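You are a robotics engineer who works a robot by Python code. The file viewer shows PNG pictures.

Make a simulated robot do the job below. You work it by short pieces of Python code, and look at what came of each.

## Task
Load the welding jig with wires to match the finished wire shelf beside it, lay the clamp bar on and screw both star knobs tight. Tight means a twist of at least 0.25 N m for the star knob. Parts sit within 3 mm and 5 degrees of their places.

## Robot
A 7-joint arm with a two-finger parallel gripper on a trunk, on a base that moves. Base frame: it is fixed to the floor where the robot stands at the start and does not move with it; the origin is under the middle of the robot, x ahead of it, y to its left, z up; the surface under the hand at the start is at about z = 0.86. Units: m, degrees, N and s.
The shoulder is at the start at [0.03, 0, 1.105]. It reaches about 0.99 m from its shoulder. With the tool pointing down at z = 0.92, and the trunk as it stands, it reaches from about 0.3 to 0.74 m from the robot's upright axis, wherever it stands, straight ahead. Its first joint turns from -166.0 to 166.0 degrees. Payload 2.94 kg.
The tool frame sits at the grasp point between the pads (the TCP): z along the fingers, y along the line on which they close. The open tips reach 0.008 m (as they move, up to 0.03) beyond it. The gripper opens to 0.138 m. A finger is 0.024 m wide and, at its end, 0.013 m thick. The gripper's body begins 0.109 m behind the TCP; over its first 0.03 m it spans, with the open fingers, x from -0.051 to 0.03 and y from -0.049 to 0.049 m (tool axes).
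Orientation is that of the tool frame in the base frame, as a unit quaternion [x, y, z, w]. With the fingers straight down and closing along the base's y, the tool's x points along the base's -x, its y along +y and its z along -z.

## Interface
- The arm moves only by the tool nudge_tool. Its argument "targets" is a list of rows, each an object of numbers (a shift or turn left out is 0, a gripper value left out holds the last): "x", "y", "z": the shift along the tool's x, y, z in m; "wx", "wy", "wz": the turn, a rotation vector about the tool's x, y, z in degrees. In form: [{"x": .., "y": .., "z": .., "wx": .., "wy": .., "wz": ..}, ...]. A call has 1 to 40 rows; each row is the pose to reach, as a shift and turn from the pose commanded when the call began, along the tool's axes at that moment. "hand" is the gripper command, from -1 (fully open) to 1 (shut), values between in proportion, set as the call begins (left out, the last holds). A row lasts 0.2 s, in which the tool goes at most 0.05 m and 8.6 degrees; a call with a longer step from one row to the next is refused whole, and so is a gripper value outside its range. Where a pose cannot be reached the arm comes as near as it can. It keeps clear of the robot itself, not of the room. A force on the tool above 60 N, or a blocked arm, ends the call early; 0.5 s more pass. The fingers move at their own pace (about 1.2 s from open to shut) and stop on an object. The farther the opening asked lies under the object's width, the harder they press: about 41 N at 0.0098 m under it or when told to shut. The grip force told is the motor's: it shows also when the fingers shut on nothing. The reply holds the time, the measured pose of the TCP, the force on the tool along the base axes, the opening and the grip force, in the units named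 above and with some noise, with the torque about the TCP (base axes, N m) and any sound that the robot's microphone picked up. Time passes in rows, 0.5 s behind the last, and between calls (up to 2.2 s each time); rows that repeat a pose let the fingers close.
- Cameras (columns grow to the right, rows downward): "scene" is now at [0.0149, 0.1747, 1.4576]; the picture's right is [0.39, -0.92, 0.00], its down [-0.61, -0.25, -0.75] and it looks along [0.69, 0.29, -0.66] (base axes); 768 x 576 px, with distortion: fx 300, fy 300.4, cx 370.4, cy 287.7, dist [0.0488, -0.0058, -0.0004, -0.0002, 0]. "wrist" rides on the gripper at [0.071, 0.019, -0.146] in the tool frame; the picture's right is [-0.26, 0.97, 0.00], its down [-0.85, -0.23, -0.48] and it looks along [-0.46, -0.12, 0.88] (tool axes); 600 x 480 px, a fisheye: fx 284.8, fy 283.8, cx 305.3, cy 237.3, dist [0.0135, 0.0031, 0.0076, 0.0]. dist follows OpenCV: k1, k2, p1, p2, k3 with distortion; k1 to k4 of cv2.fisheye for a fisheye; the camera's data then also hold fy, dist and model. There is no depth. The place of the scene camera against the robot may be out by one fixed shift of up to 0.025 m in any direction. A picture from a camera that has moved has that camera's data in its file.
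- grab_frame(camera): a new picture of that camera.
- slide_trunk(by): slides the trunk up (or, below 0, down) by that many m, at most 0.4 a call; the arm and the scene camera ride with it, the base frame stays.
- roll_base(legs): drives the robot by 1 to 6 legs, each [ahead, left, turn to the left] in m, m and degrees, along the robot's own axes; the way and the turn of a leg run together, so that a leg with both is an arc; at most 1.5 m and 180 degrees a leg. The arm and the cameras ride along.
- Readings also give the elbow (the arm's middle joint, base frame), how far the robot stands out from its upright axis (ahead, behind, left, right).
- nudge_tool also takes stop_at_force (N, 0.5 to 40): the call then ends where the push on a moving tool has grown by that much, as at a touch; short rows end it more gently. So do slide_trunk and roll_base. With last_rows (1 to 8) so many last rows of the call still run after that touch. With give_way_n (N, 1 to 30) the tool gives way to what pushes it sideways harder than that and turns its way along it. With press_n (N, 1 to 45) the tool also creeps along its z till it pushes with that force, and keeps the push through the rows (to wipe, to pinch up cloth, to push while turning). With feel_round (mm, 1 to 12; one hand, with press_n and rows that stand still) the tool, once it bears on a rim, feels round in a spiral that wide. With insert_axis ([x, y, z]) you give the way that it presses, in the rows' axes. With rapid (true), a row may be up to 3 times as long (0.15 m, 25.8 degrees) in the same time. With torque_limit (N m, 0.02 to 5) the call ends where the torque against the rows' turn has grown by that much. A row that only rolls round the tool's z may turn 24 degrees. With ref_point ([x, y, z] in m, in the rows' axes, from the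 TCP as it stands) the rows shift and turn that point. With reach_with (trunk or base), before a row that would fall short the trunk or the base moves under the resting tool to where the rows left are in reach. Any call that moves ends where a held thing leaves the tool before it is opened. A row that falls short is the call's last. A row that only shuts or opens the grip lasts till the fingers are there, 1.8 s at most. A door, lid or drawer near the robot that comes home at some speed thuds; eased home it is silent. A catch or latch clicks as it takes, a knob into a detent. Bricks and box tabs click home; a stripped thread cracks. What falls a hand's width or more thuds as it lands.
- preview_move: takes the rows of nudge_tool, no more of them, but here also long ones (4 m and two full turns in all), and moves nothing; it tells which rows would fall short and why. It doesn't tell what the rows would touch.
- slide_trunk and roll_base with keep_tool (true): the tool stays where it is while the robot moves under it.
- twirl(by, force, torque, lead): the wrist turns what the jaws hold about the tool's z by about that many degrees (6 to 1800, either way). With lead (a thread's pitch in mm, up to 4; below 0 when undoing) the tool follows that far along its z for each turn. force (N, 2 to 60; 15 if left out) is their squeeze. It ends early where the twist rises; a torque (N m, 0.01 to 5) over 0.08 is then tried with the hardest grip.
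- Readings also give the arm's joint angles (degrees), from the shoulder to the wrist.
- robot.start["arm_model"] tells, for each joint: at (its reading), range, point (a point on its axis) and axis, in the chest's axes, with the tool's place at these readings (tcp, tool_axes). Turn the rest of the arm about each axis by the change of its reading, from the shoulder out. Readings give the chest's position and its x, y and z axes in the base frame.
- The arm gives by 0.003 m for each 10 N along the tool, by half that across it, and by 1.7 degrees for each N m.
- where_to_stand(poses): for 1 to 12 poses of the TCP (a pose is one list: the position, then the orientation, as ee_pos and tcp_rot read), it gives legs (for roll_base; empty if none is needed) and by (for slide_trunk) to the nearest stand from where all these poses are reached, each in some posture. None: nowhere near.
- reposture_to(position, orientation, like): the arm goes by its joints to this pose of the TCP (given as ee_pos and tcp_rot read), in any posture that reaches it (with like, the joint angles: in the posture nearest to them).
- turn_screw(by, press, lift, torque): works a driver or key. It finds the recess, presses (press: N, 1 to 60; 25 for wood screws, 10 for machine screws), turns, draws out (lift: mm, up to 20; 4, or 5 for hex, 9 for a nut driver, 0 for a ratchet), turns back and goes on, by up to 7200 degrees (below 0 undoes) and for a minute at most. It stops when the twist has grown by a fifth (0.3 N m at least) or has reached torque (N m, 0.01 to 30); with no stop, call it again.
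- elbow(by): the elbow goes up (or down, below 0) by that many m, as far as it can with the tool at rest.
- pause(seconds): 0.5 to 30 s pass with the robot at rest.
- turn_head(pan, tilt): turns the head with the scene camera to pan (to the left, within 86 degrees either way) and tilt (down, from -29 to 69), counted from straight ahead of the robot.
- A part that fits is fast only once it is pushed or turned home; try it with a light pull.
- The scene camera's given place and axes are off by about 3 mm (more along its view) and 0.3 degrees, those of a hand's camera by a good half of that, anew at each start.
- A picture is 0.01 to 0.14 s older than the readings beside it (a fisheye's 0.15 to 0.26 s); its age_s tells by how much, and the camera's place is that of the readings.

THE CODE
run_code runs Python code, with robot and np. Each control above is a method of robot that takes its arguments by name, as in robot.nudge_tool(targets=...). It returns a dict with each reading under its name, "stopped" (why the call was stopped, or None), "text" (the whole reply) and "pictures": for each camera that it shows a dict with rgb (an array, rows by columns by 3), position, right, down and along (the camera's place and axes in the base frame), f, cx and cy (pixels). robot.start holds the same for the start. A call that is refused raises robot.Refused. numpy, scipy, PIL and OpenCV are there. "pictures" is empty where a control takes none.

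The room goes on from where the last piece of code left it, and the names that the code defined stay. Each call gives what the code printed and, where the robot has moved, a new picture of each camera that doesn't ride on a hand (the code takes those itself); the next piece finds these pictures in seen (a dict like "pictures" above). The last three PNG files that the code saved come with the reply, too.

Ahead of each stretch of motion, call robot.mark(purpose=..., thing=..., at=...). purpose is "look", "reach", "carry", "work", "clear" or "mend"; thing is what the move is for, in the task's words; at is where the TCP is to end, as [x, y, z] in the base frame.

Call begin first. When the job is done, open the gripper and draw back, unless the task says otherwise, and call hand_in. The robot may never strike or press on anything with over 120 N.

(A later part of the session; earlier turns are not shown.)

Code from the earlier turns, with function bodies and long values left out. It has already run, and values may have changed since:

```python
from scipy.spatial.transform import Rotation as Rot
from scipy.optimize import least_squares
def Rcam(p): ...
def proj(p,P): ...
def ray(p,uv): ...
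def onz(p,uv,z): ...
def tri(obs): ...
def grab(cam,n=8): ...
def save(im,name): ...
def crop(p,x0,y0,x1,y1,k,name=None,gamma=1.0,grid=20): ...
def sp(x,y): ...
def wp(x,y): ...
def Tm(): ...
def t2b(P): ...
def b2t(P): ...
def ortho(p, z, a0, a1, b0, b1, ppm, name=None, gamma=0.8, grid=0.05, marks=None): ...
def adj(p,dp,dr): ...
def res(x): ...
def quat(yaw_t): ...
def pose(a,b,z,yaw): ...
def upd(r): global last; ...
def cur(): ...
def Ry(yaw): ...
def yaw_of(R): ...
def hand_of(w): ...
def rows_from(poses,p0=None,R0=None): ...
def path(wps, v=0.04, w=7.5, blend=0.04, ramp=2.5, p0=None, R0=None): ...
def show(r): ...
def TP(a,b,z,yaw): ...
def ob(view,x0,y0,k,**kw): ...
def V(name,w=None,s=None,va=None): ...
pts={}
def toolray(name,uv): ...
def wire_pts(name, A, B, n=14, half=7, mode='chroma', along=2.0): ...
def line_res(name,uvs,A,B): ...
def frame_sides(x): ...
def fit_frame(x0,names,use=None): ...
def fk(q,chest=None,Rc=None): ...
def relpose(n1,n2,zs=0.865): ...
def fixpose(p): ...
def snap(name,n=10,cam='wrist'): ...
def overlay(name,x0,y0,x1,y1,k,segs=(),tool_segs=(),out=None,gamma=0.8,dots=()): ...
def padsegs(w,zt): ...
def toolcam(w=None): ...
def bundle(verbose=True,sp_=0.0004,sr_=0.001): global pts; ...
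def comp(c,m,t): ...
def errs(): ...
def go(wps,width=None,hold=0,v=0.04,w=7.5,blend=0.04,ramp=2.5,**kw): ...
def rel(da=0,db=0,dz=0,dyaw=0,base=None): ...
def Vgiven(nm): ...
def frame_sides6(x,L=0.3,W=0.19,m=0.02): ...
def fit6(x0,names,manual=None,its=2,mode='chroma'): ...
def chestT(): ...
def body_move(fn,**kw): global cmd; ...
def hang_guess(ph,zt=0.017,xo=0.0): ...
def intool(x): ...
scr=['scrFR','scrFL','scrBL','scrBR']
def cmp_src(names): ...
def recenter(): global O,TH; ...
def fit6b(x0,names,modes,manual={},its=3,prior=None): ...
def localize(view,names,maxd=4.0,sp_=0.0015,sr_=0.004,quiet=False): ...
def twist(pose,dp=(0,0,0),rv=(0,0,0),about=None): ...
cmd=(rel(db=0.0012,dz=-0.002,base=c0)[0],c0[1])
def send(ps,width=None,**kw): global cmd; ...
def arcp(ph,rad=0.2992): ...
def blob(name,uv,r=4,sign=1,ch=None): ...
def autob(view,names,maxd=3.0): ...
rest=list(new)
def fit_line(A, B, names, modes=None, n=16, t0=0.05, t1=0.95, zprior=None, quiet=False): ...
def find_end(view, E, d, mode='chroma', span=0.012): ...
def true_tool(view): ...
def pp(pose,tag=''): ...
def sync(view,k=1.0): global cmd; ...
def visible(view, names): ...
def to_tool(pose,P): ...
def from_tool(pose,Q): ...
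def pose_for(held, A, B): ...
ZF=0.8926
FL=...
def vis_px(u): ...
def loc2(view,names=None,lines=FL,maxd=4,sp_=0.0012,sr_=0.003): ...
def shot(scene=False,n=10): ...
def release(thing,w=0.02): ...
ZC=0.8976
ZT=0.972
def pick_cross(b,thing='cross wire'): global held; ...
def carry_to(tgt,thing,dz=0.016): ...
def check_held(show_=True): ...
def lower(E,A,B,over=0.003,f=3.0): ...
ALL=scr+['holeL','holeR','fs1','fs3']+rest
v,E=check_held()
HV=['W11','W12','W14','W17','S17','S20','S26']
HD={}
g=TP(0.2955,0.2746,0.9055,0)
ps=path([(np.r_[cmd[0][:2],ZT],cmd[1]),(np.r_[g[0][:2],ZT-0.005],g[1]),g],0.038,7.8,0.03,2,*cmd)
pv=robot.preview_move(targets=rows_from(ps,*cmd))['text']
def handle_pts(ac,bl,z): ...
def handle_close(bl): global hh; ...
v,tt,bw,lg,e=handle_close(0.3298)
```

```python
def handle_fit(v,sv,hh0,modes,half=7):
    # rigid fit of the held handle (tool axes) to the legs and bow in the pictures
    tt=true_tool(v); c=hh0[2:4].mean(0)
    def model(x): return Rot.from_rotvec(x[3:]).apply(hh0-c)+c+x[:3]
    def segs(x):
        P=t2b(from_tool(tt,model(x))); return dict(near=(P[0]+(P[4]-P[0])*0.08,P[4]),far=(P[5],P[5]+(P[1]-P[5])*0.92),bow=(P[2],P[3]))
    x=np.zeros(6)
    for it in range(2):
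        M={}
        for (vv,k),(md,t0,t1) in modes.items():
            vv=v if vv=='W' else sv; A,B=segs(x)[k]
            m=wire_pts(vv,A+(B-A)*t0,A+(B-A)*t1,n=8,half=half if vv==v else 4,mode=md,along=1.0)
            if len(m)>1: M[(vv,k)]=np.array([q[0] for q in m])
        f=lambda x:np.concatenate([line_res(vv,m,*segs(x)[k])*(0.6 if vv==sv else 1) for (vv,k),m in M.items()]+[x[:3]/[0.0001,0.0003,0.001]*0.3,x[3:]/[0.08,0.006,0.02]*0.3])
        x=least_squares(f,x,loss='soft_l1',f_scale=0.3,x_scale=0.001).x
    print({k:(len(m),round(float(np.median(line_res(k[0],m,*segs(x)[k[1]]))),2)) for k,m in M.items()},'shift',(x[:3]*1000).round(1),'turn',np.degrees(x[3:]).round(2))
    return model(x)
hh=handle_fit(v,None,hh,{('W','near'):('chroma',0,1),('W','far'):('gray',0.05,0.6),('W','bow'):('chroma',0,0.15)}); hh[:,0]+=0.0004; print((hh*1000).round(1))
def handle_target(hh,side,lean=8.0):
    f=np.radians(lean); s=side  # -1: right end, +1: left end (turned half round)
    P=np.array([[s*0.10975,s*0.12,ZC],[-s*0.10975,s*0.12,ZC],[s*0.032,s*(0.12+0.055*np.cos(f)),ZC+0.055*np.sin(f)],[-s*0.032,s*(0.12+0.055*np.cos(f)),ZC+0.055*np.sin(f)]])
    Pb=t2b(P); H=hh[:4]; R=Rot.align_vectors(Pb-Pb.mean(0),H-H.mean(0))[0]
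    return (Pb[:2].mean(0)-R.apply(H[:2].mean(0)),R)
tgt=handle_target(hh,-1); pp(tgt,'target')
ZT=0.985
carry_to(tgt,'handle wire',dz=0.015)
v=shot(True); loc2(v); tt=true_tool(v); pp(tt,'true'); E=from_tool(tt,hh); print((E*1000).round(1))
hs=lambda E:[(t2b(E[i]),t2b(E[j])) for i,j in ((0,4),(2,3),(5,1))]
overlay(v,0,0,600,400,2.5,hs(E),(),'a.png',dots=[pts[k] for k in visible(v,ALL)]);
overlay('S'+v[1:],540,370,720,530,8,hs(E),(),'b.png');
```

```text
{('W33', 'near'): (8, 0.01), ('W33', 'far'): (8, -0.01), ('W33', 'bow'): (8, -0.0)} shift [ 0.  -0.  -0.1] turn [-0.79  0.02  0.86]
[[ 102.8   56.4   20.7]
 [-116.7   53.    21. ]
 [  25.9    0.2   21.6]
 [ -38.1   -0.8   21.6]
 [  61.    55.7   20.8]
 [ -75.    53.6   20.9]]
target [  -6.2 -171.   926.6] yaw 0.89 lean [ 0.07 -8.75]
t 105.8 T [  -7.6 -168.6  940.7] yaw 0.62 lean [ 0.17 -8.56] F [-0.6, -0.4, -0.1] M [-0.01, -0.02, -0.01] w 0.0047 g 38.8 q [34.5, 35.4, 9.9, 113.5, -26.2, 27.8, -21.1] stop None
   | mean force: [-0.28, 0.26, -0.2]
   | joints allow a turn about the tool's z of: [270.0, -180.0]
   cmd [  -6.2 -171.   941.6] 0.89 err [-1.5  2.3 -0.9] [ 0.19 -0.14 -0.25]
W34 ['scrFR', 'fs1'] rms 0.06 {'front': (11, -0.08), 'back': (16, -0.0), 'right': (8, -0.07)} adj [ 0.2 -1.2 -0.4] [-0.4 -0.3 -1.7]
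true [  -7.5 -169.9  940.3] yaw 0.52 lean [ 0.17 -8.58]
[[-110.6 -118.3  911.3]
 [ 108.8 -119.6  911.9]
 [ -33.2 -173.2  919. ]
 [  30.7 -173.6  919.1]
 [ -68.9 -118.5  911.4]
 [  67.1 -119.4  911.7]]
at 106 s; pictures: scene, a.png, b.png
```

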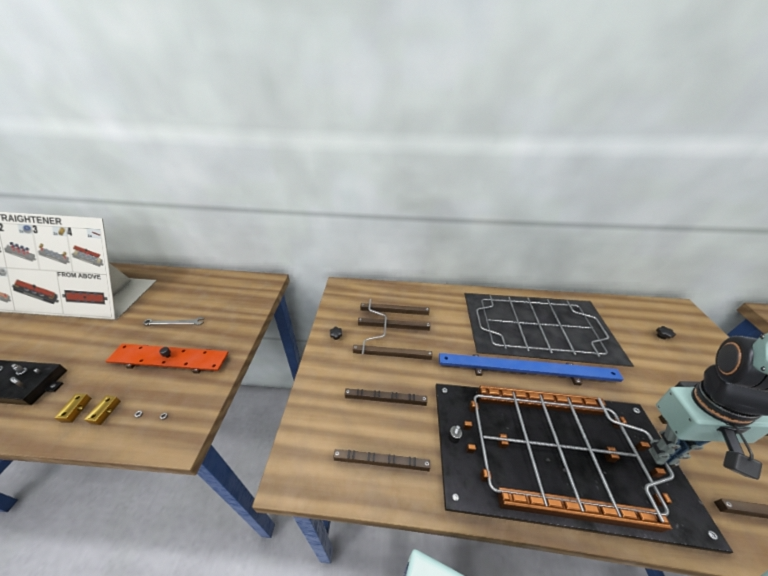

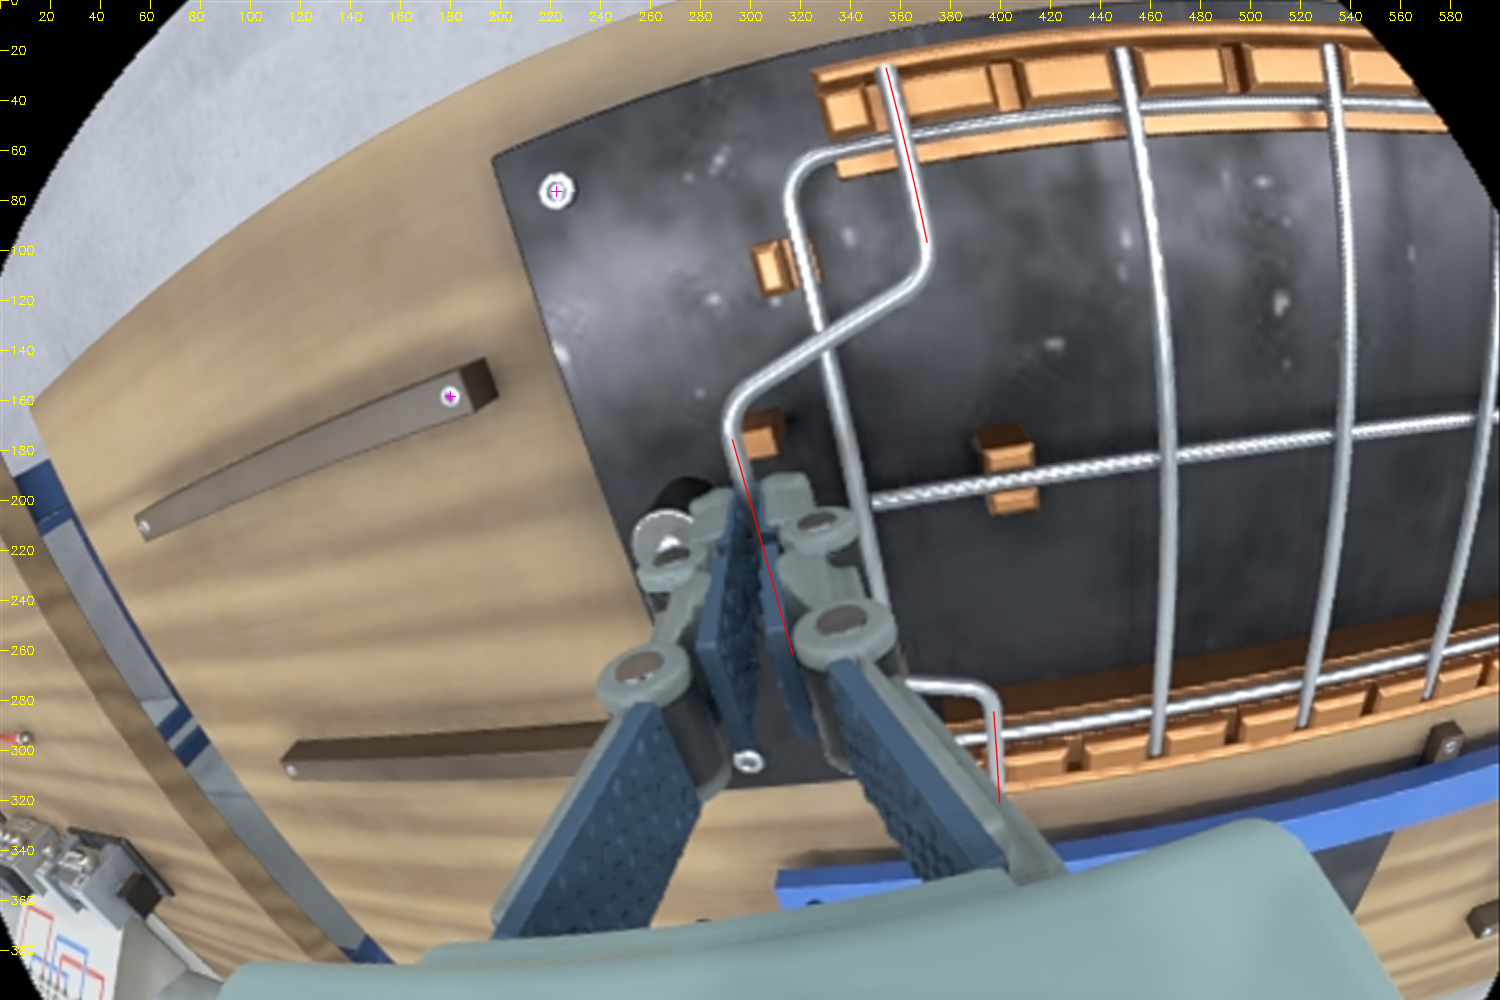

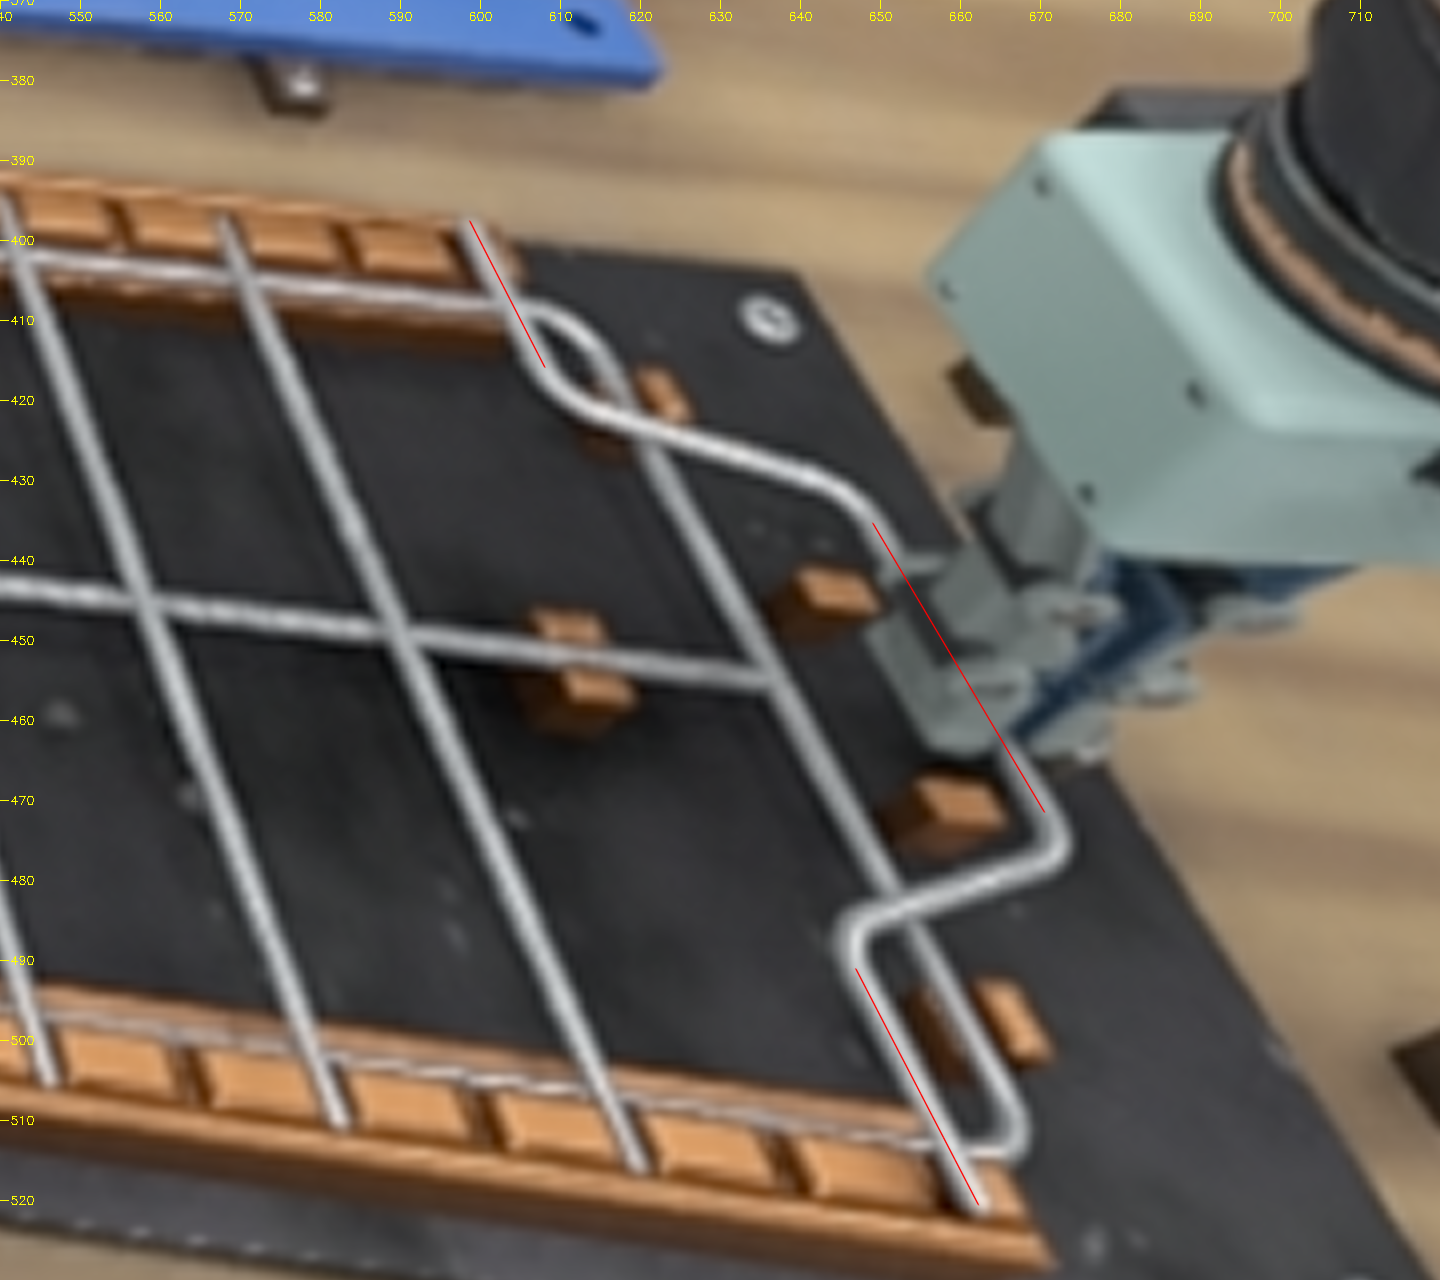

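```python
o1=ortho(V(v),0.9005,-0.125,-0.085,-0.14,-0.05,11000,None,grid=0.005,marks=[(-0.11,-0.12),(-0.10,-0.12),(-0.10,-0.09),(-0.10,-0.06)])
lower(E[:2],[-0.1095,-0.1201,ZC],[0.110,-0.1201,ZC],over=0.0012)
v=shot(True); loc2(v); tt=true_tool(v); pp(tt,'true'); E=from_tool(tt,hh); print((E*1000).round(1))
o2=ortho(V(v),ZC,-0.125,-0.085,-0.14,-0.05,11000,None,grid=0.005,marks=[(-0.11,-0.12),(-0.10,-0.12),(-0.10,-0.09),(-0.10,-0.06)])
save(np.vstack([o1,o2]),'c.png')
seat=[(t2b([s*0.10975,-0.12,ZC]),t2b([s*0.068,-0.12,ZC])) for s in (-1,1)]
overlay(v,240,0,480,360,4,seat,(),'a.png');
overlay('S'+v[1:],540,370,720,530,8,seat,(),'b.png');
```

```text
correction [  1.2  -1.2 -14. ] [0.   0.16 0.35]
t 107.3 T [  -5.  -171.1  926.2] yaw 0.87 lean [ 0.07 -8.55] F [-0.2, -0.7, 0.2] M [0.01, -0.05, -0.07] w 0.0047 g 39.3 q [33.6, 37.6, 9.0, 112.8, -26.9, 26.4, -20.5] stop None
   | joints allow a turn about the tool's z of: [270.0, -180.0]
   cmd [  -4.6 -172.2  926.4] 1.26 err [-0.4  1.1 -0.2] [ 0.2  -0.17 -0.36]
W35 ['scrFR', 'fs1'] rms 0.09 {'front': (7, 0.08), 'back': (14, -0.12), 'right': (8, -0.22)} adj [ 0.2 -0.8 -0.4] [ 1.8 -1.4  0.9]
true [  -4.6 -171.5  925.9] yaw 0.92 lean [ 0.16 -8.45]
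[[-108.2 -120.5  897. ]
 [ 111.3 -120.3  897.3]
 [ -30.4 -174.9  904.5]
 [  33.6 -174.9  904.6]
 [ -66.5 -120.5  897.1]
 [  69.5 -120.4  897.3]]
at 107 s; pictures: scene, c.png, a.png, b.png
```

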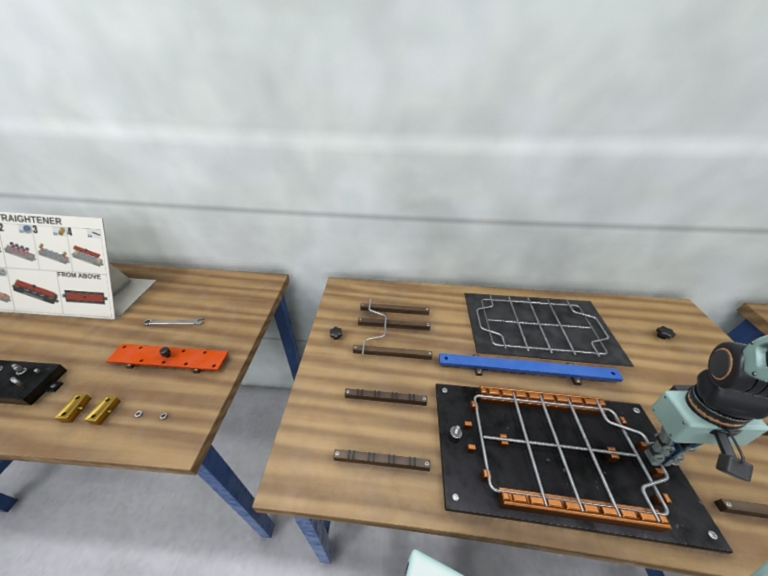

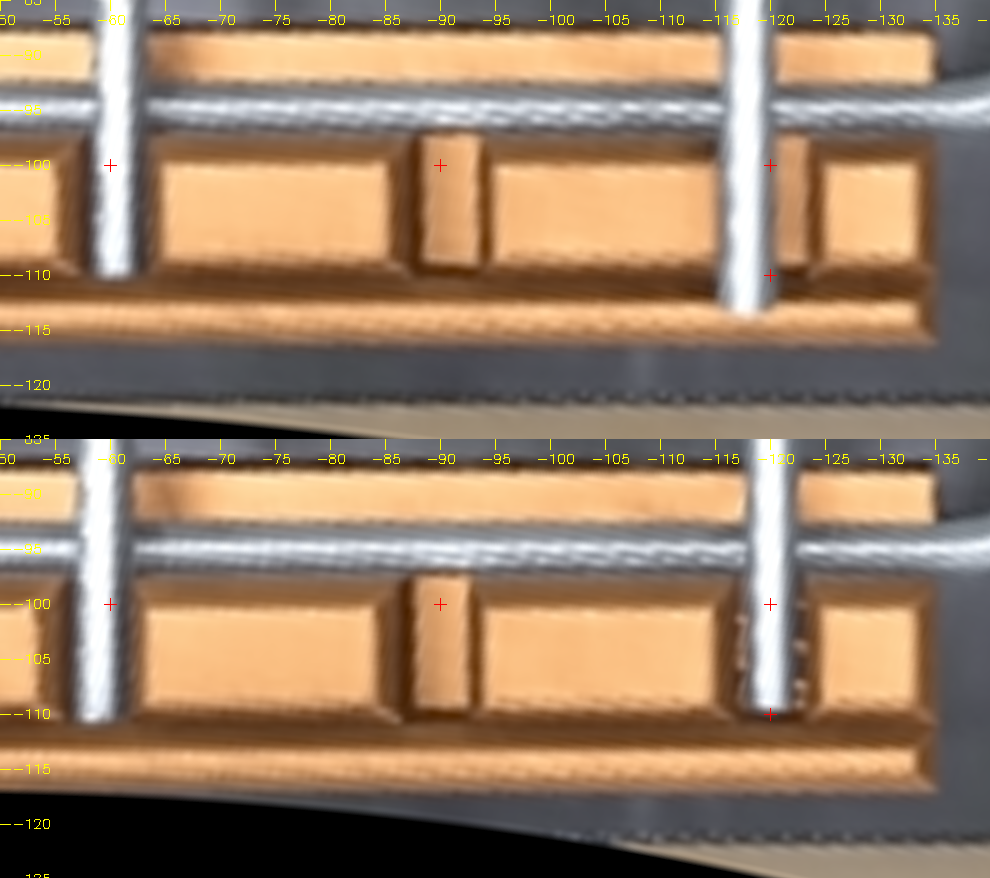

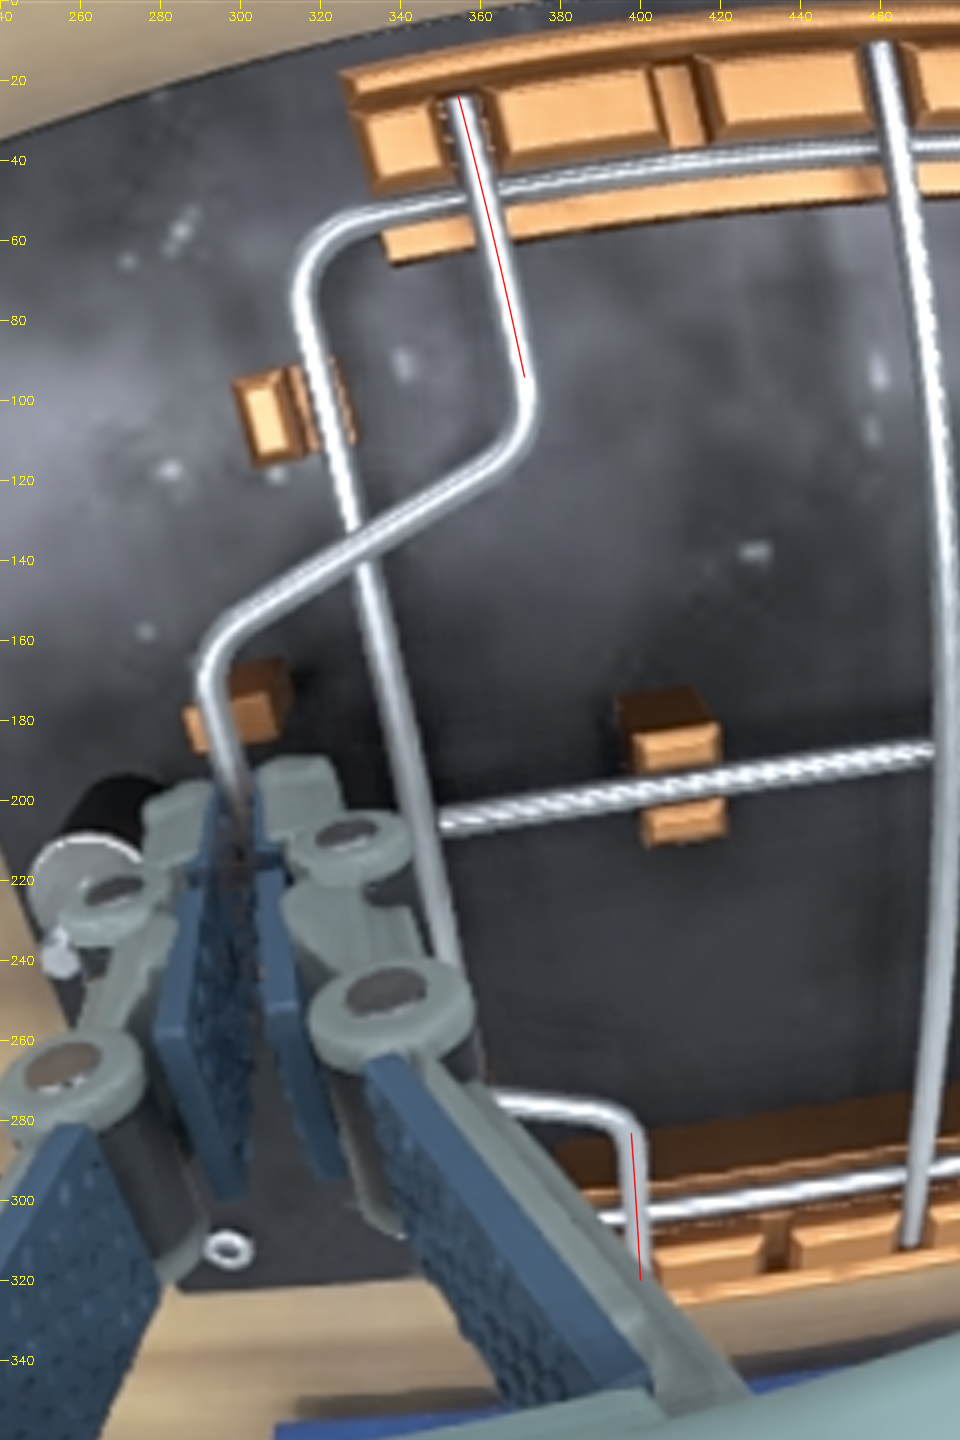

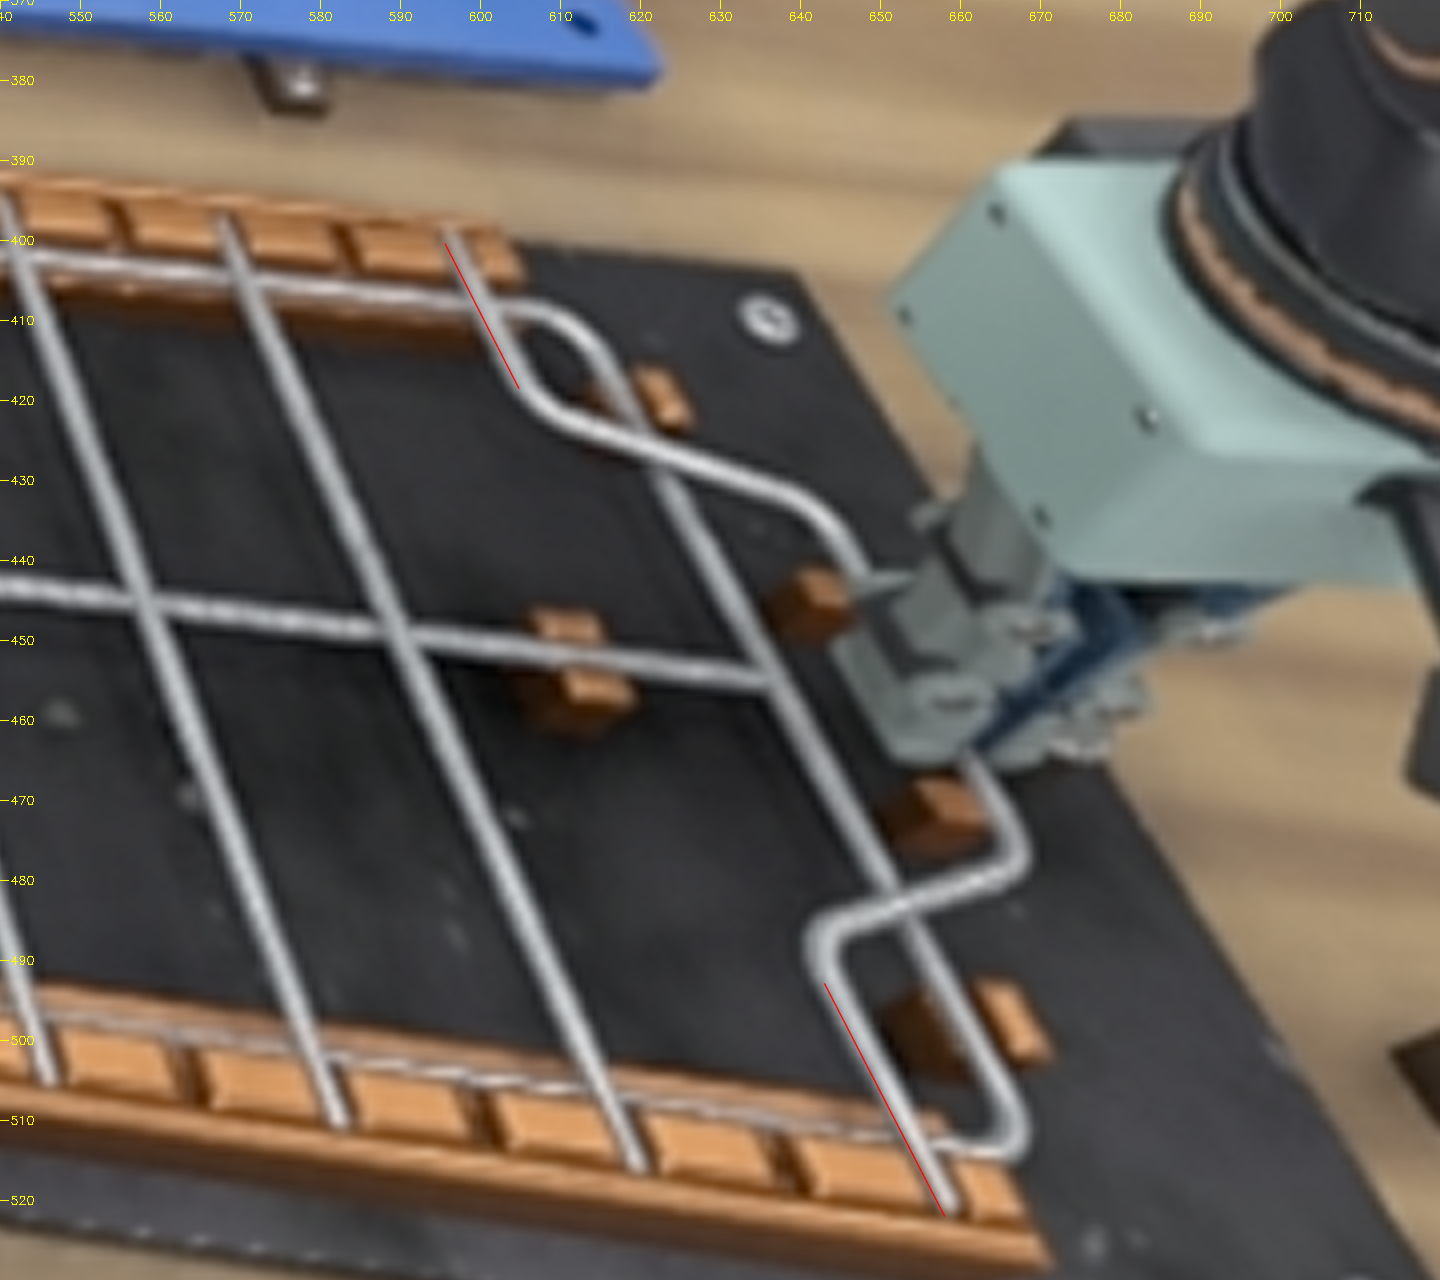

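```python
send([rel(da=-0.001)]*2)
release('handle wire',0.012)
go([rel(db=0.004,dz=0.03)],v=0.02,ramp=1,hold=2)
v=shot(True); loc2(v); tt=true_tool(v); pp(tt,'true')
seat=[(t2b([s*0.10975,-0.12,ZC]),t2b([s*0.068,-0.12,ZC])) for s in (-1,1)]+[(t2b([-0.032,-0.175,ZC]),t2b([0.032,-0.175,ZC]))]+[(t2b([-0.10975,b,ZC]),t2b([0.10975,b,ZC])) for b in(-0.06,0,0.06)]
overlay(v,200,0,600,360,4,seat,(),'a.png');
overlay('S'+v[1:],500,370,700,530,8,seat,(),'b.png');
```

```text
t 107.9 T [  -5.3 -171.2  925.5] yaw 0.89 lean [-0.18 -8.74] F [0.5, -0.7, -0.2] M [-0.02, 0.01, -0.06] w 0.0047 g 39.3 q [33.3, 37.6, 8.7, 112.9, -27.1, 26.4, -20.2] stop None
   | joints allow a turn about the tool's z of: [270.0, -180.0]
   cmd [  -5.6 -172.2  926.4] 1.26 err [ 0.3  0.9 -0.9] [ 0.    0.09 -0.38]
t 108.6 T [  -5.3 -170.9  925.4] yaw 1.12 lean [-0.17 -8.74] F [0.2, 0.3, 0.4] M [-0.01, 0.01, 0.01] w 0.012 g 0.1 q [33.2, 37.6, 8.7, 113.0, -27.2, 26.3, -20.2] stop None
   | mean force: [-0.1, -0.6, -0.02]
   | joints allow a turn about the tool's z of: [270.0, -180.0]
   cmd [  -5.6 -172.2  926.4] 1.26 err [ 0.3  1.3 -1. ] [ 0.    0.11 -0.15]
t 109.8 T [  -8.  -167.3  955.1] yaw 1.11 lean [-0.05 -8.76] F [0.5, 0.0, 0.0] M [0.05, -0.01, -0.02] w 0.012 g 0.5 q [34.5, 33.5, 10.5, 113.8, -25.4, 29.6, -22.0] stop None
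   | mean force: [0.3, -0.09, -0.05]
   | joints allow a turn about the tool's z of: [270.0, -180.0]
   cmd [  -5.6 -168.2  956.4] 1.26 err [-2.3  0.9 -1.3] [-0.01 -0.01 -0.14]
W36 ['scrFR', 'fs1'] rms 0.08 {'front': (14, -0.13), 'back': (17, -0.04), 'right': (9, -0.04)} adj [ 1.3 -0.1 -0. ] [ 0.4 -1.3 -1.3]
true [  -6.5 -167.4  955.1] yaw 1.03 lean [ 0.01 -8.74]
at 110 s; pictures: scene, a.png, b.png
```

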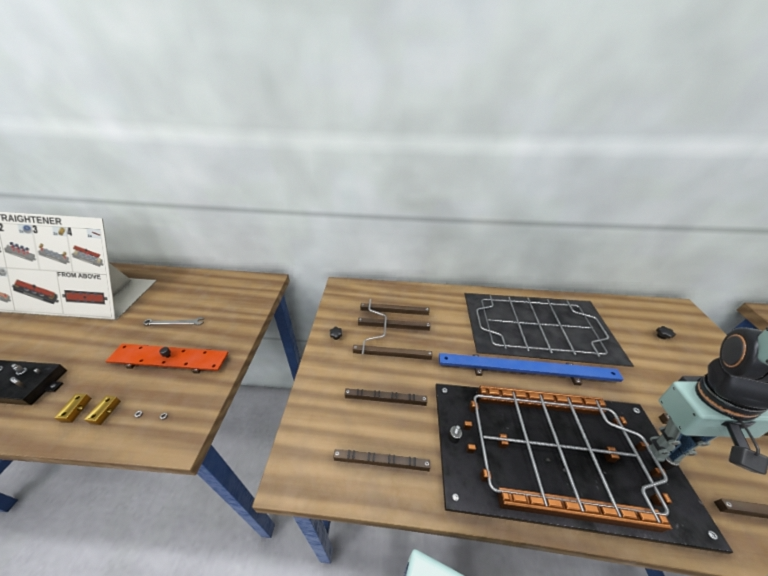

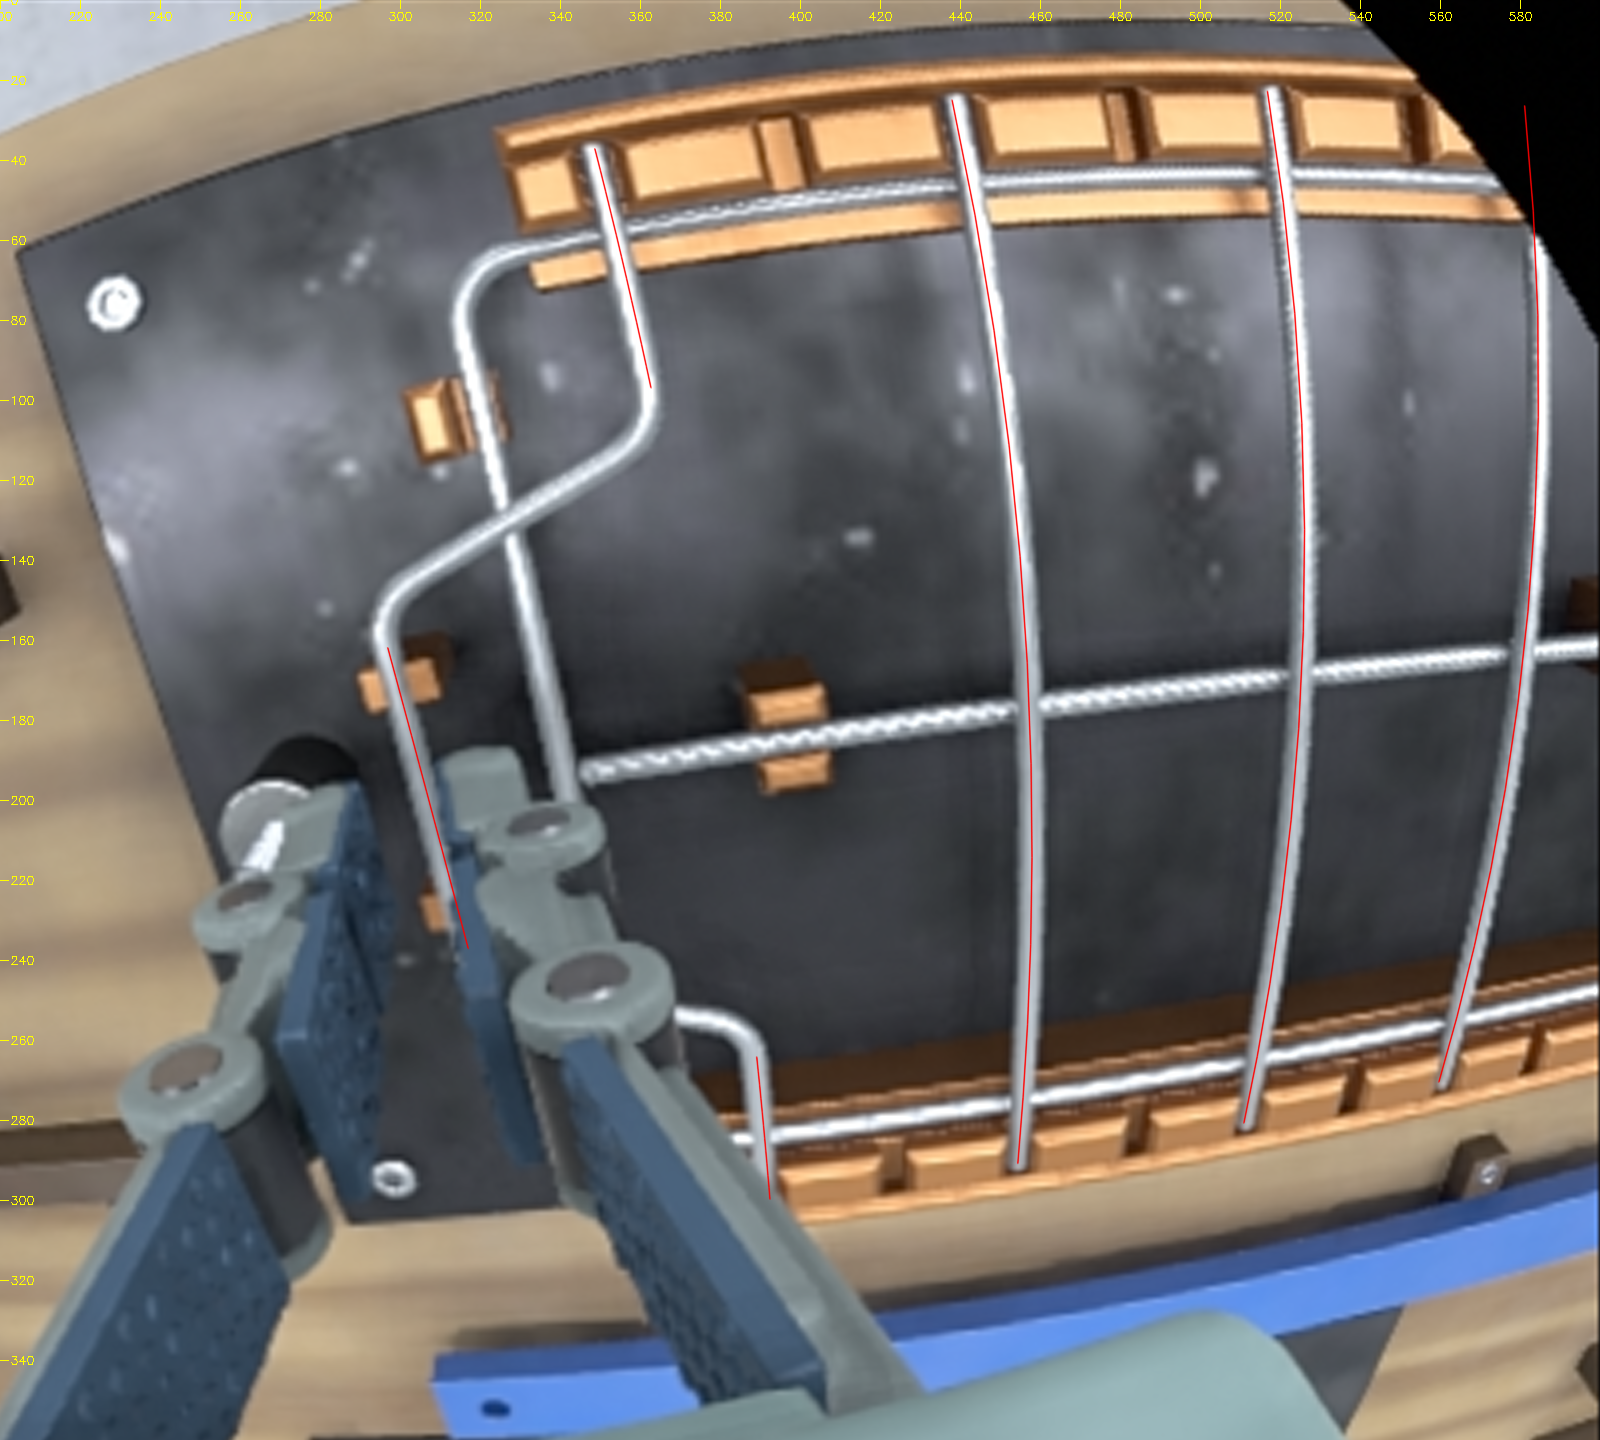

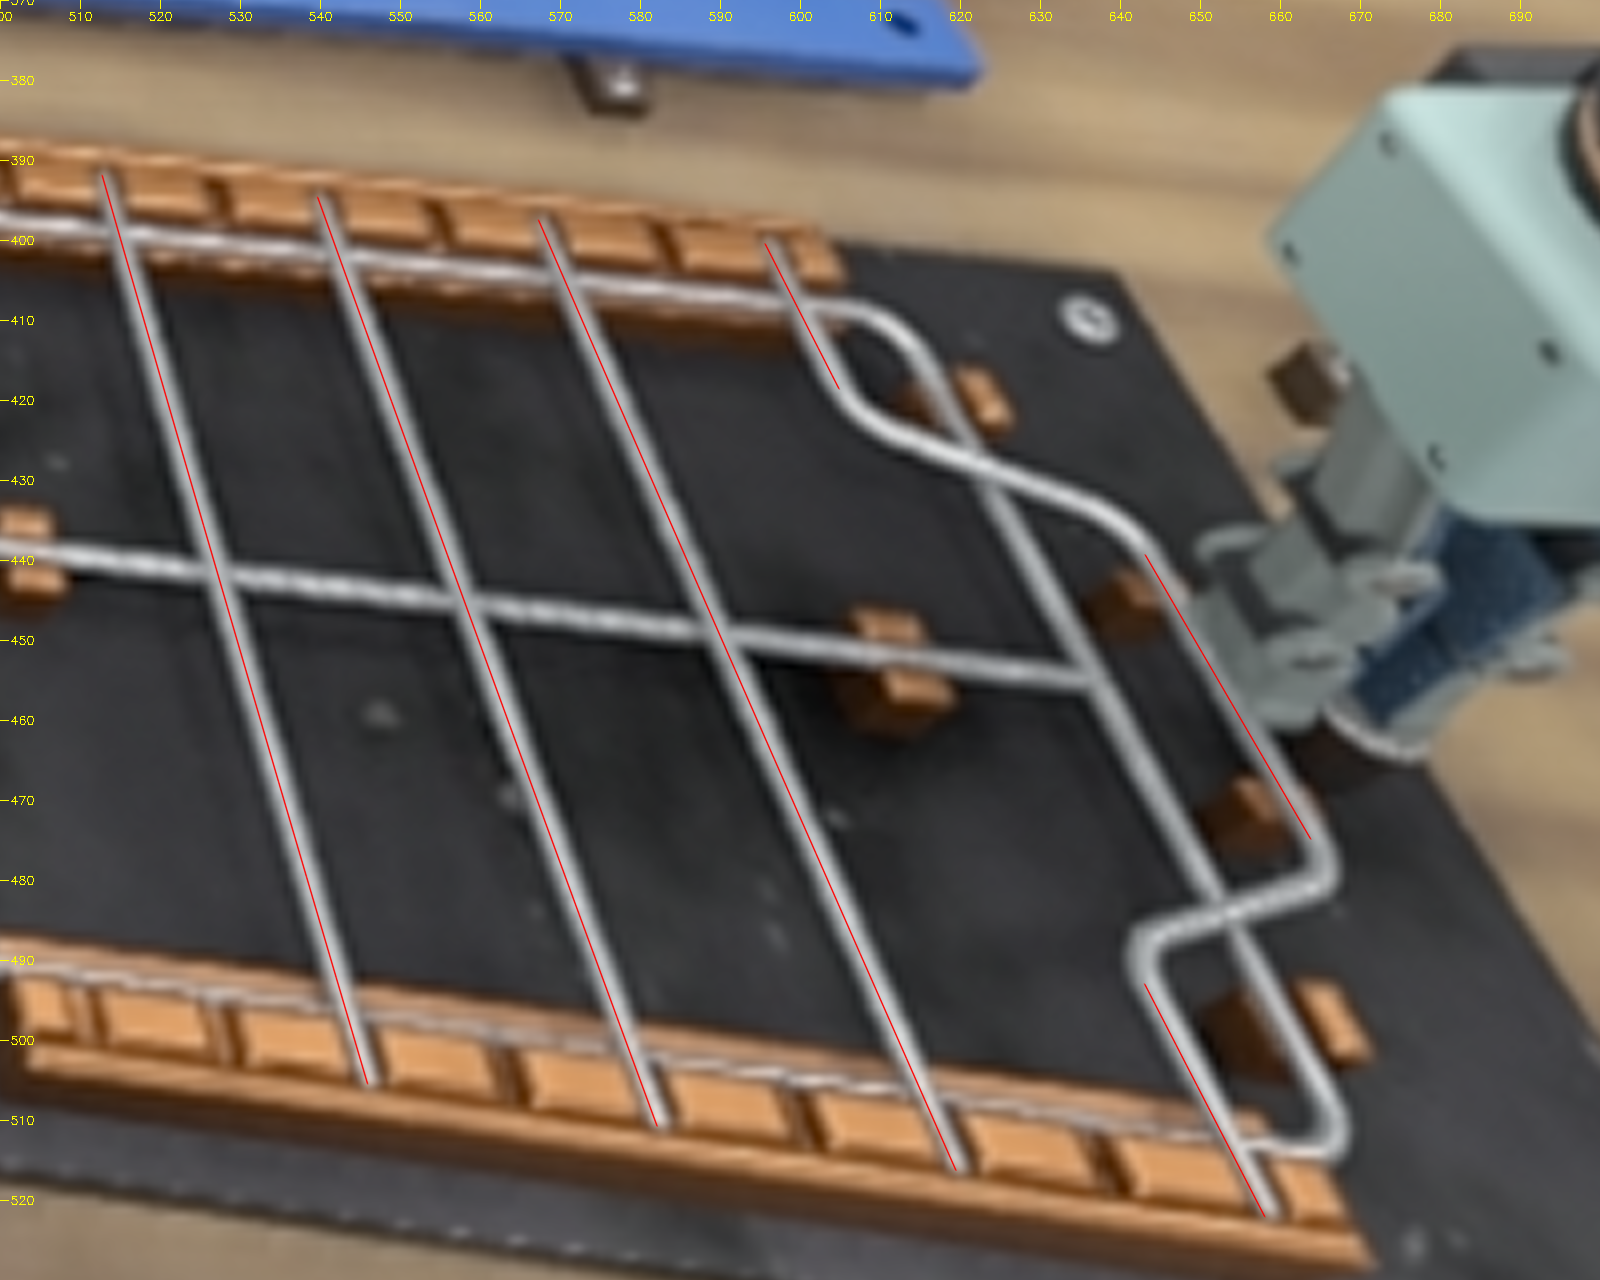

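```python
sync(v,0.5)
g=TP(0.2960,0.3742,0.905,0)
robot.mark(purpose='reach',thing='handle wire',at=list(g[0]))
ps=path([(np.r_[cmd[0][:2],0.98]+Tm()@[0.01,0.02,0],cmd[1]),(np.r_[g[0][:2],0.965],g[1]),g],0.04,7.8,0.03,2,*cmd); pv=robot.preview_move(targets=rows_from(ps,*cmd))['text']; print(pv)
assert pv.startswith('every')
send(ps+[ps[-1]]*2,width=0.02)
v=shot(True); localize(v,visible(v,ALL),4); tt=true_tool(v); pp(tt,'true')
overlay(v,0,0,600,400,2.5,[(t2b(a),t2b(b)) for a,b in HD['h2']],padsegs(0.02,0.028),'a.png',dots=[pts[k] for k in visible(v,ALL)]);
```

```text
cmd  [  -5.6 -168.2  956.4] yaw 1.26 lean [-0.04 -8.75]
true [  -6.5 -167.4  955.1] yaw 1.03 lean [ 0.01 -8.74]
every row is in reach
t 114.3 T [293.7 372.8 906.6] yaw 0.12 lean [-0.1   0.13] F [-0.2, 0.0, 0.3] M [0.03, -0.04, -0.07] w 0.0203 g 0.0 q [-25.9, 67.2, 17.9, 55.2, -19.0, 60.0, 26.1] stop None
   | mean force: [-0.35, -0.01, -0.01]
   | joints allow a turn about the tool's z of: [170.0, -210.0]
   cmd [296.  374.2 905. ] 0.0 err [-2.3 -1.4  1.6] [0.13 0.1  0.12]
W37 ['holeL', 'hs1', 'hs2', 'hs3', 'hs4', 'hs6'] rms 0.40 adj [-0.3  0.5 -0. ] [ 0.  -0.2  0.5]
true [293.5 373.4 906.6] yaw 0.15 lean [-0.09  0.13]
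at 114 s; pictures: scene, a.png
```

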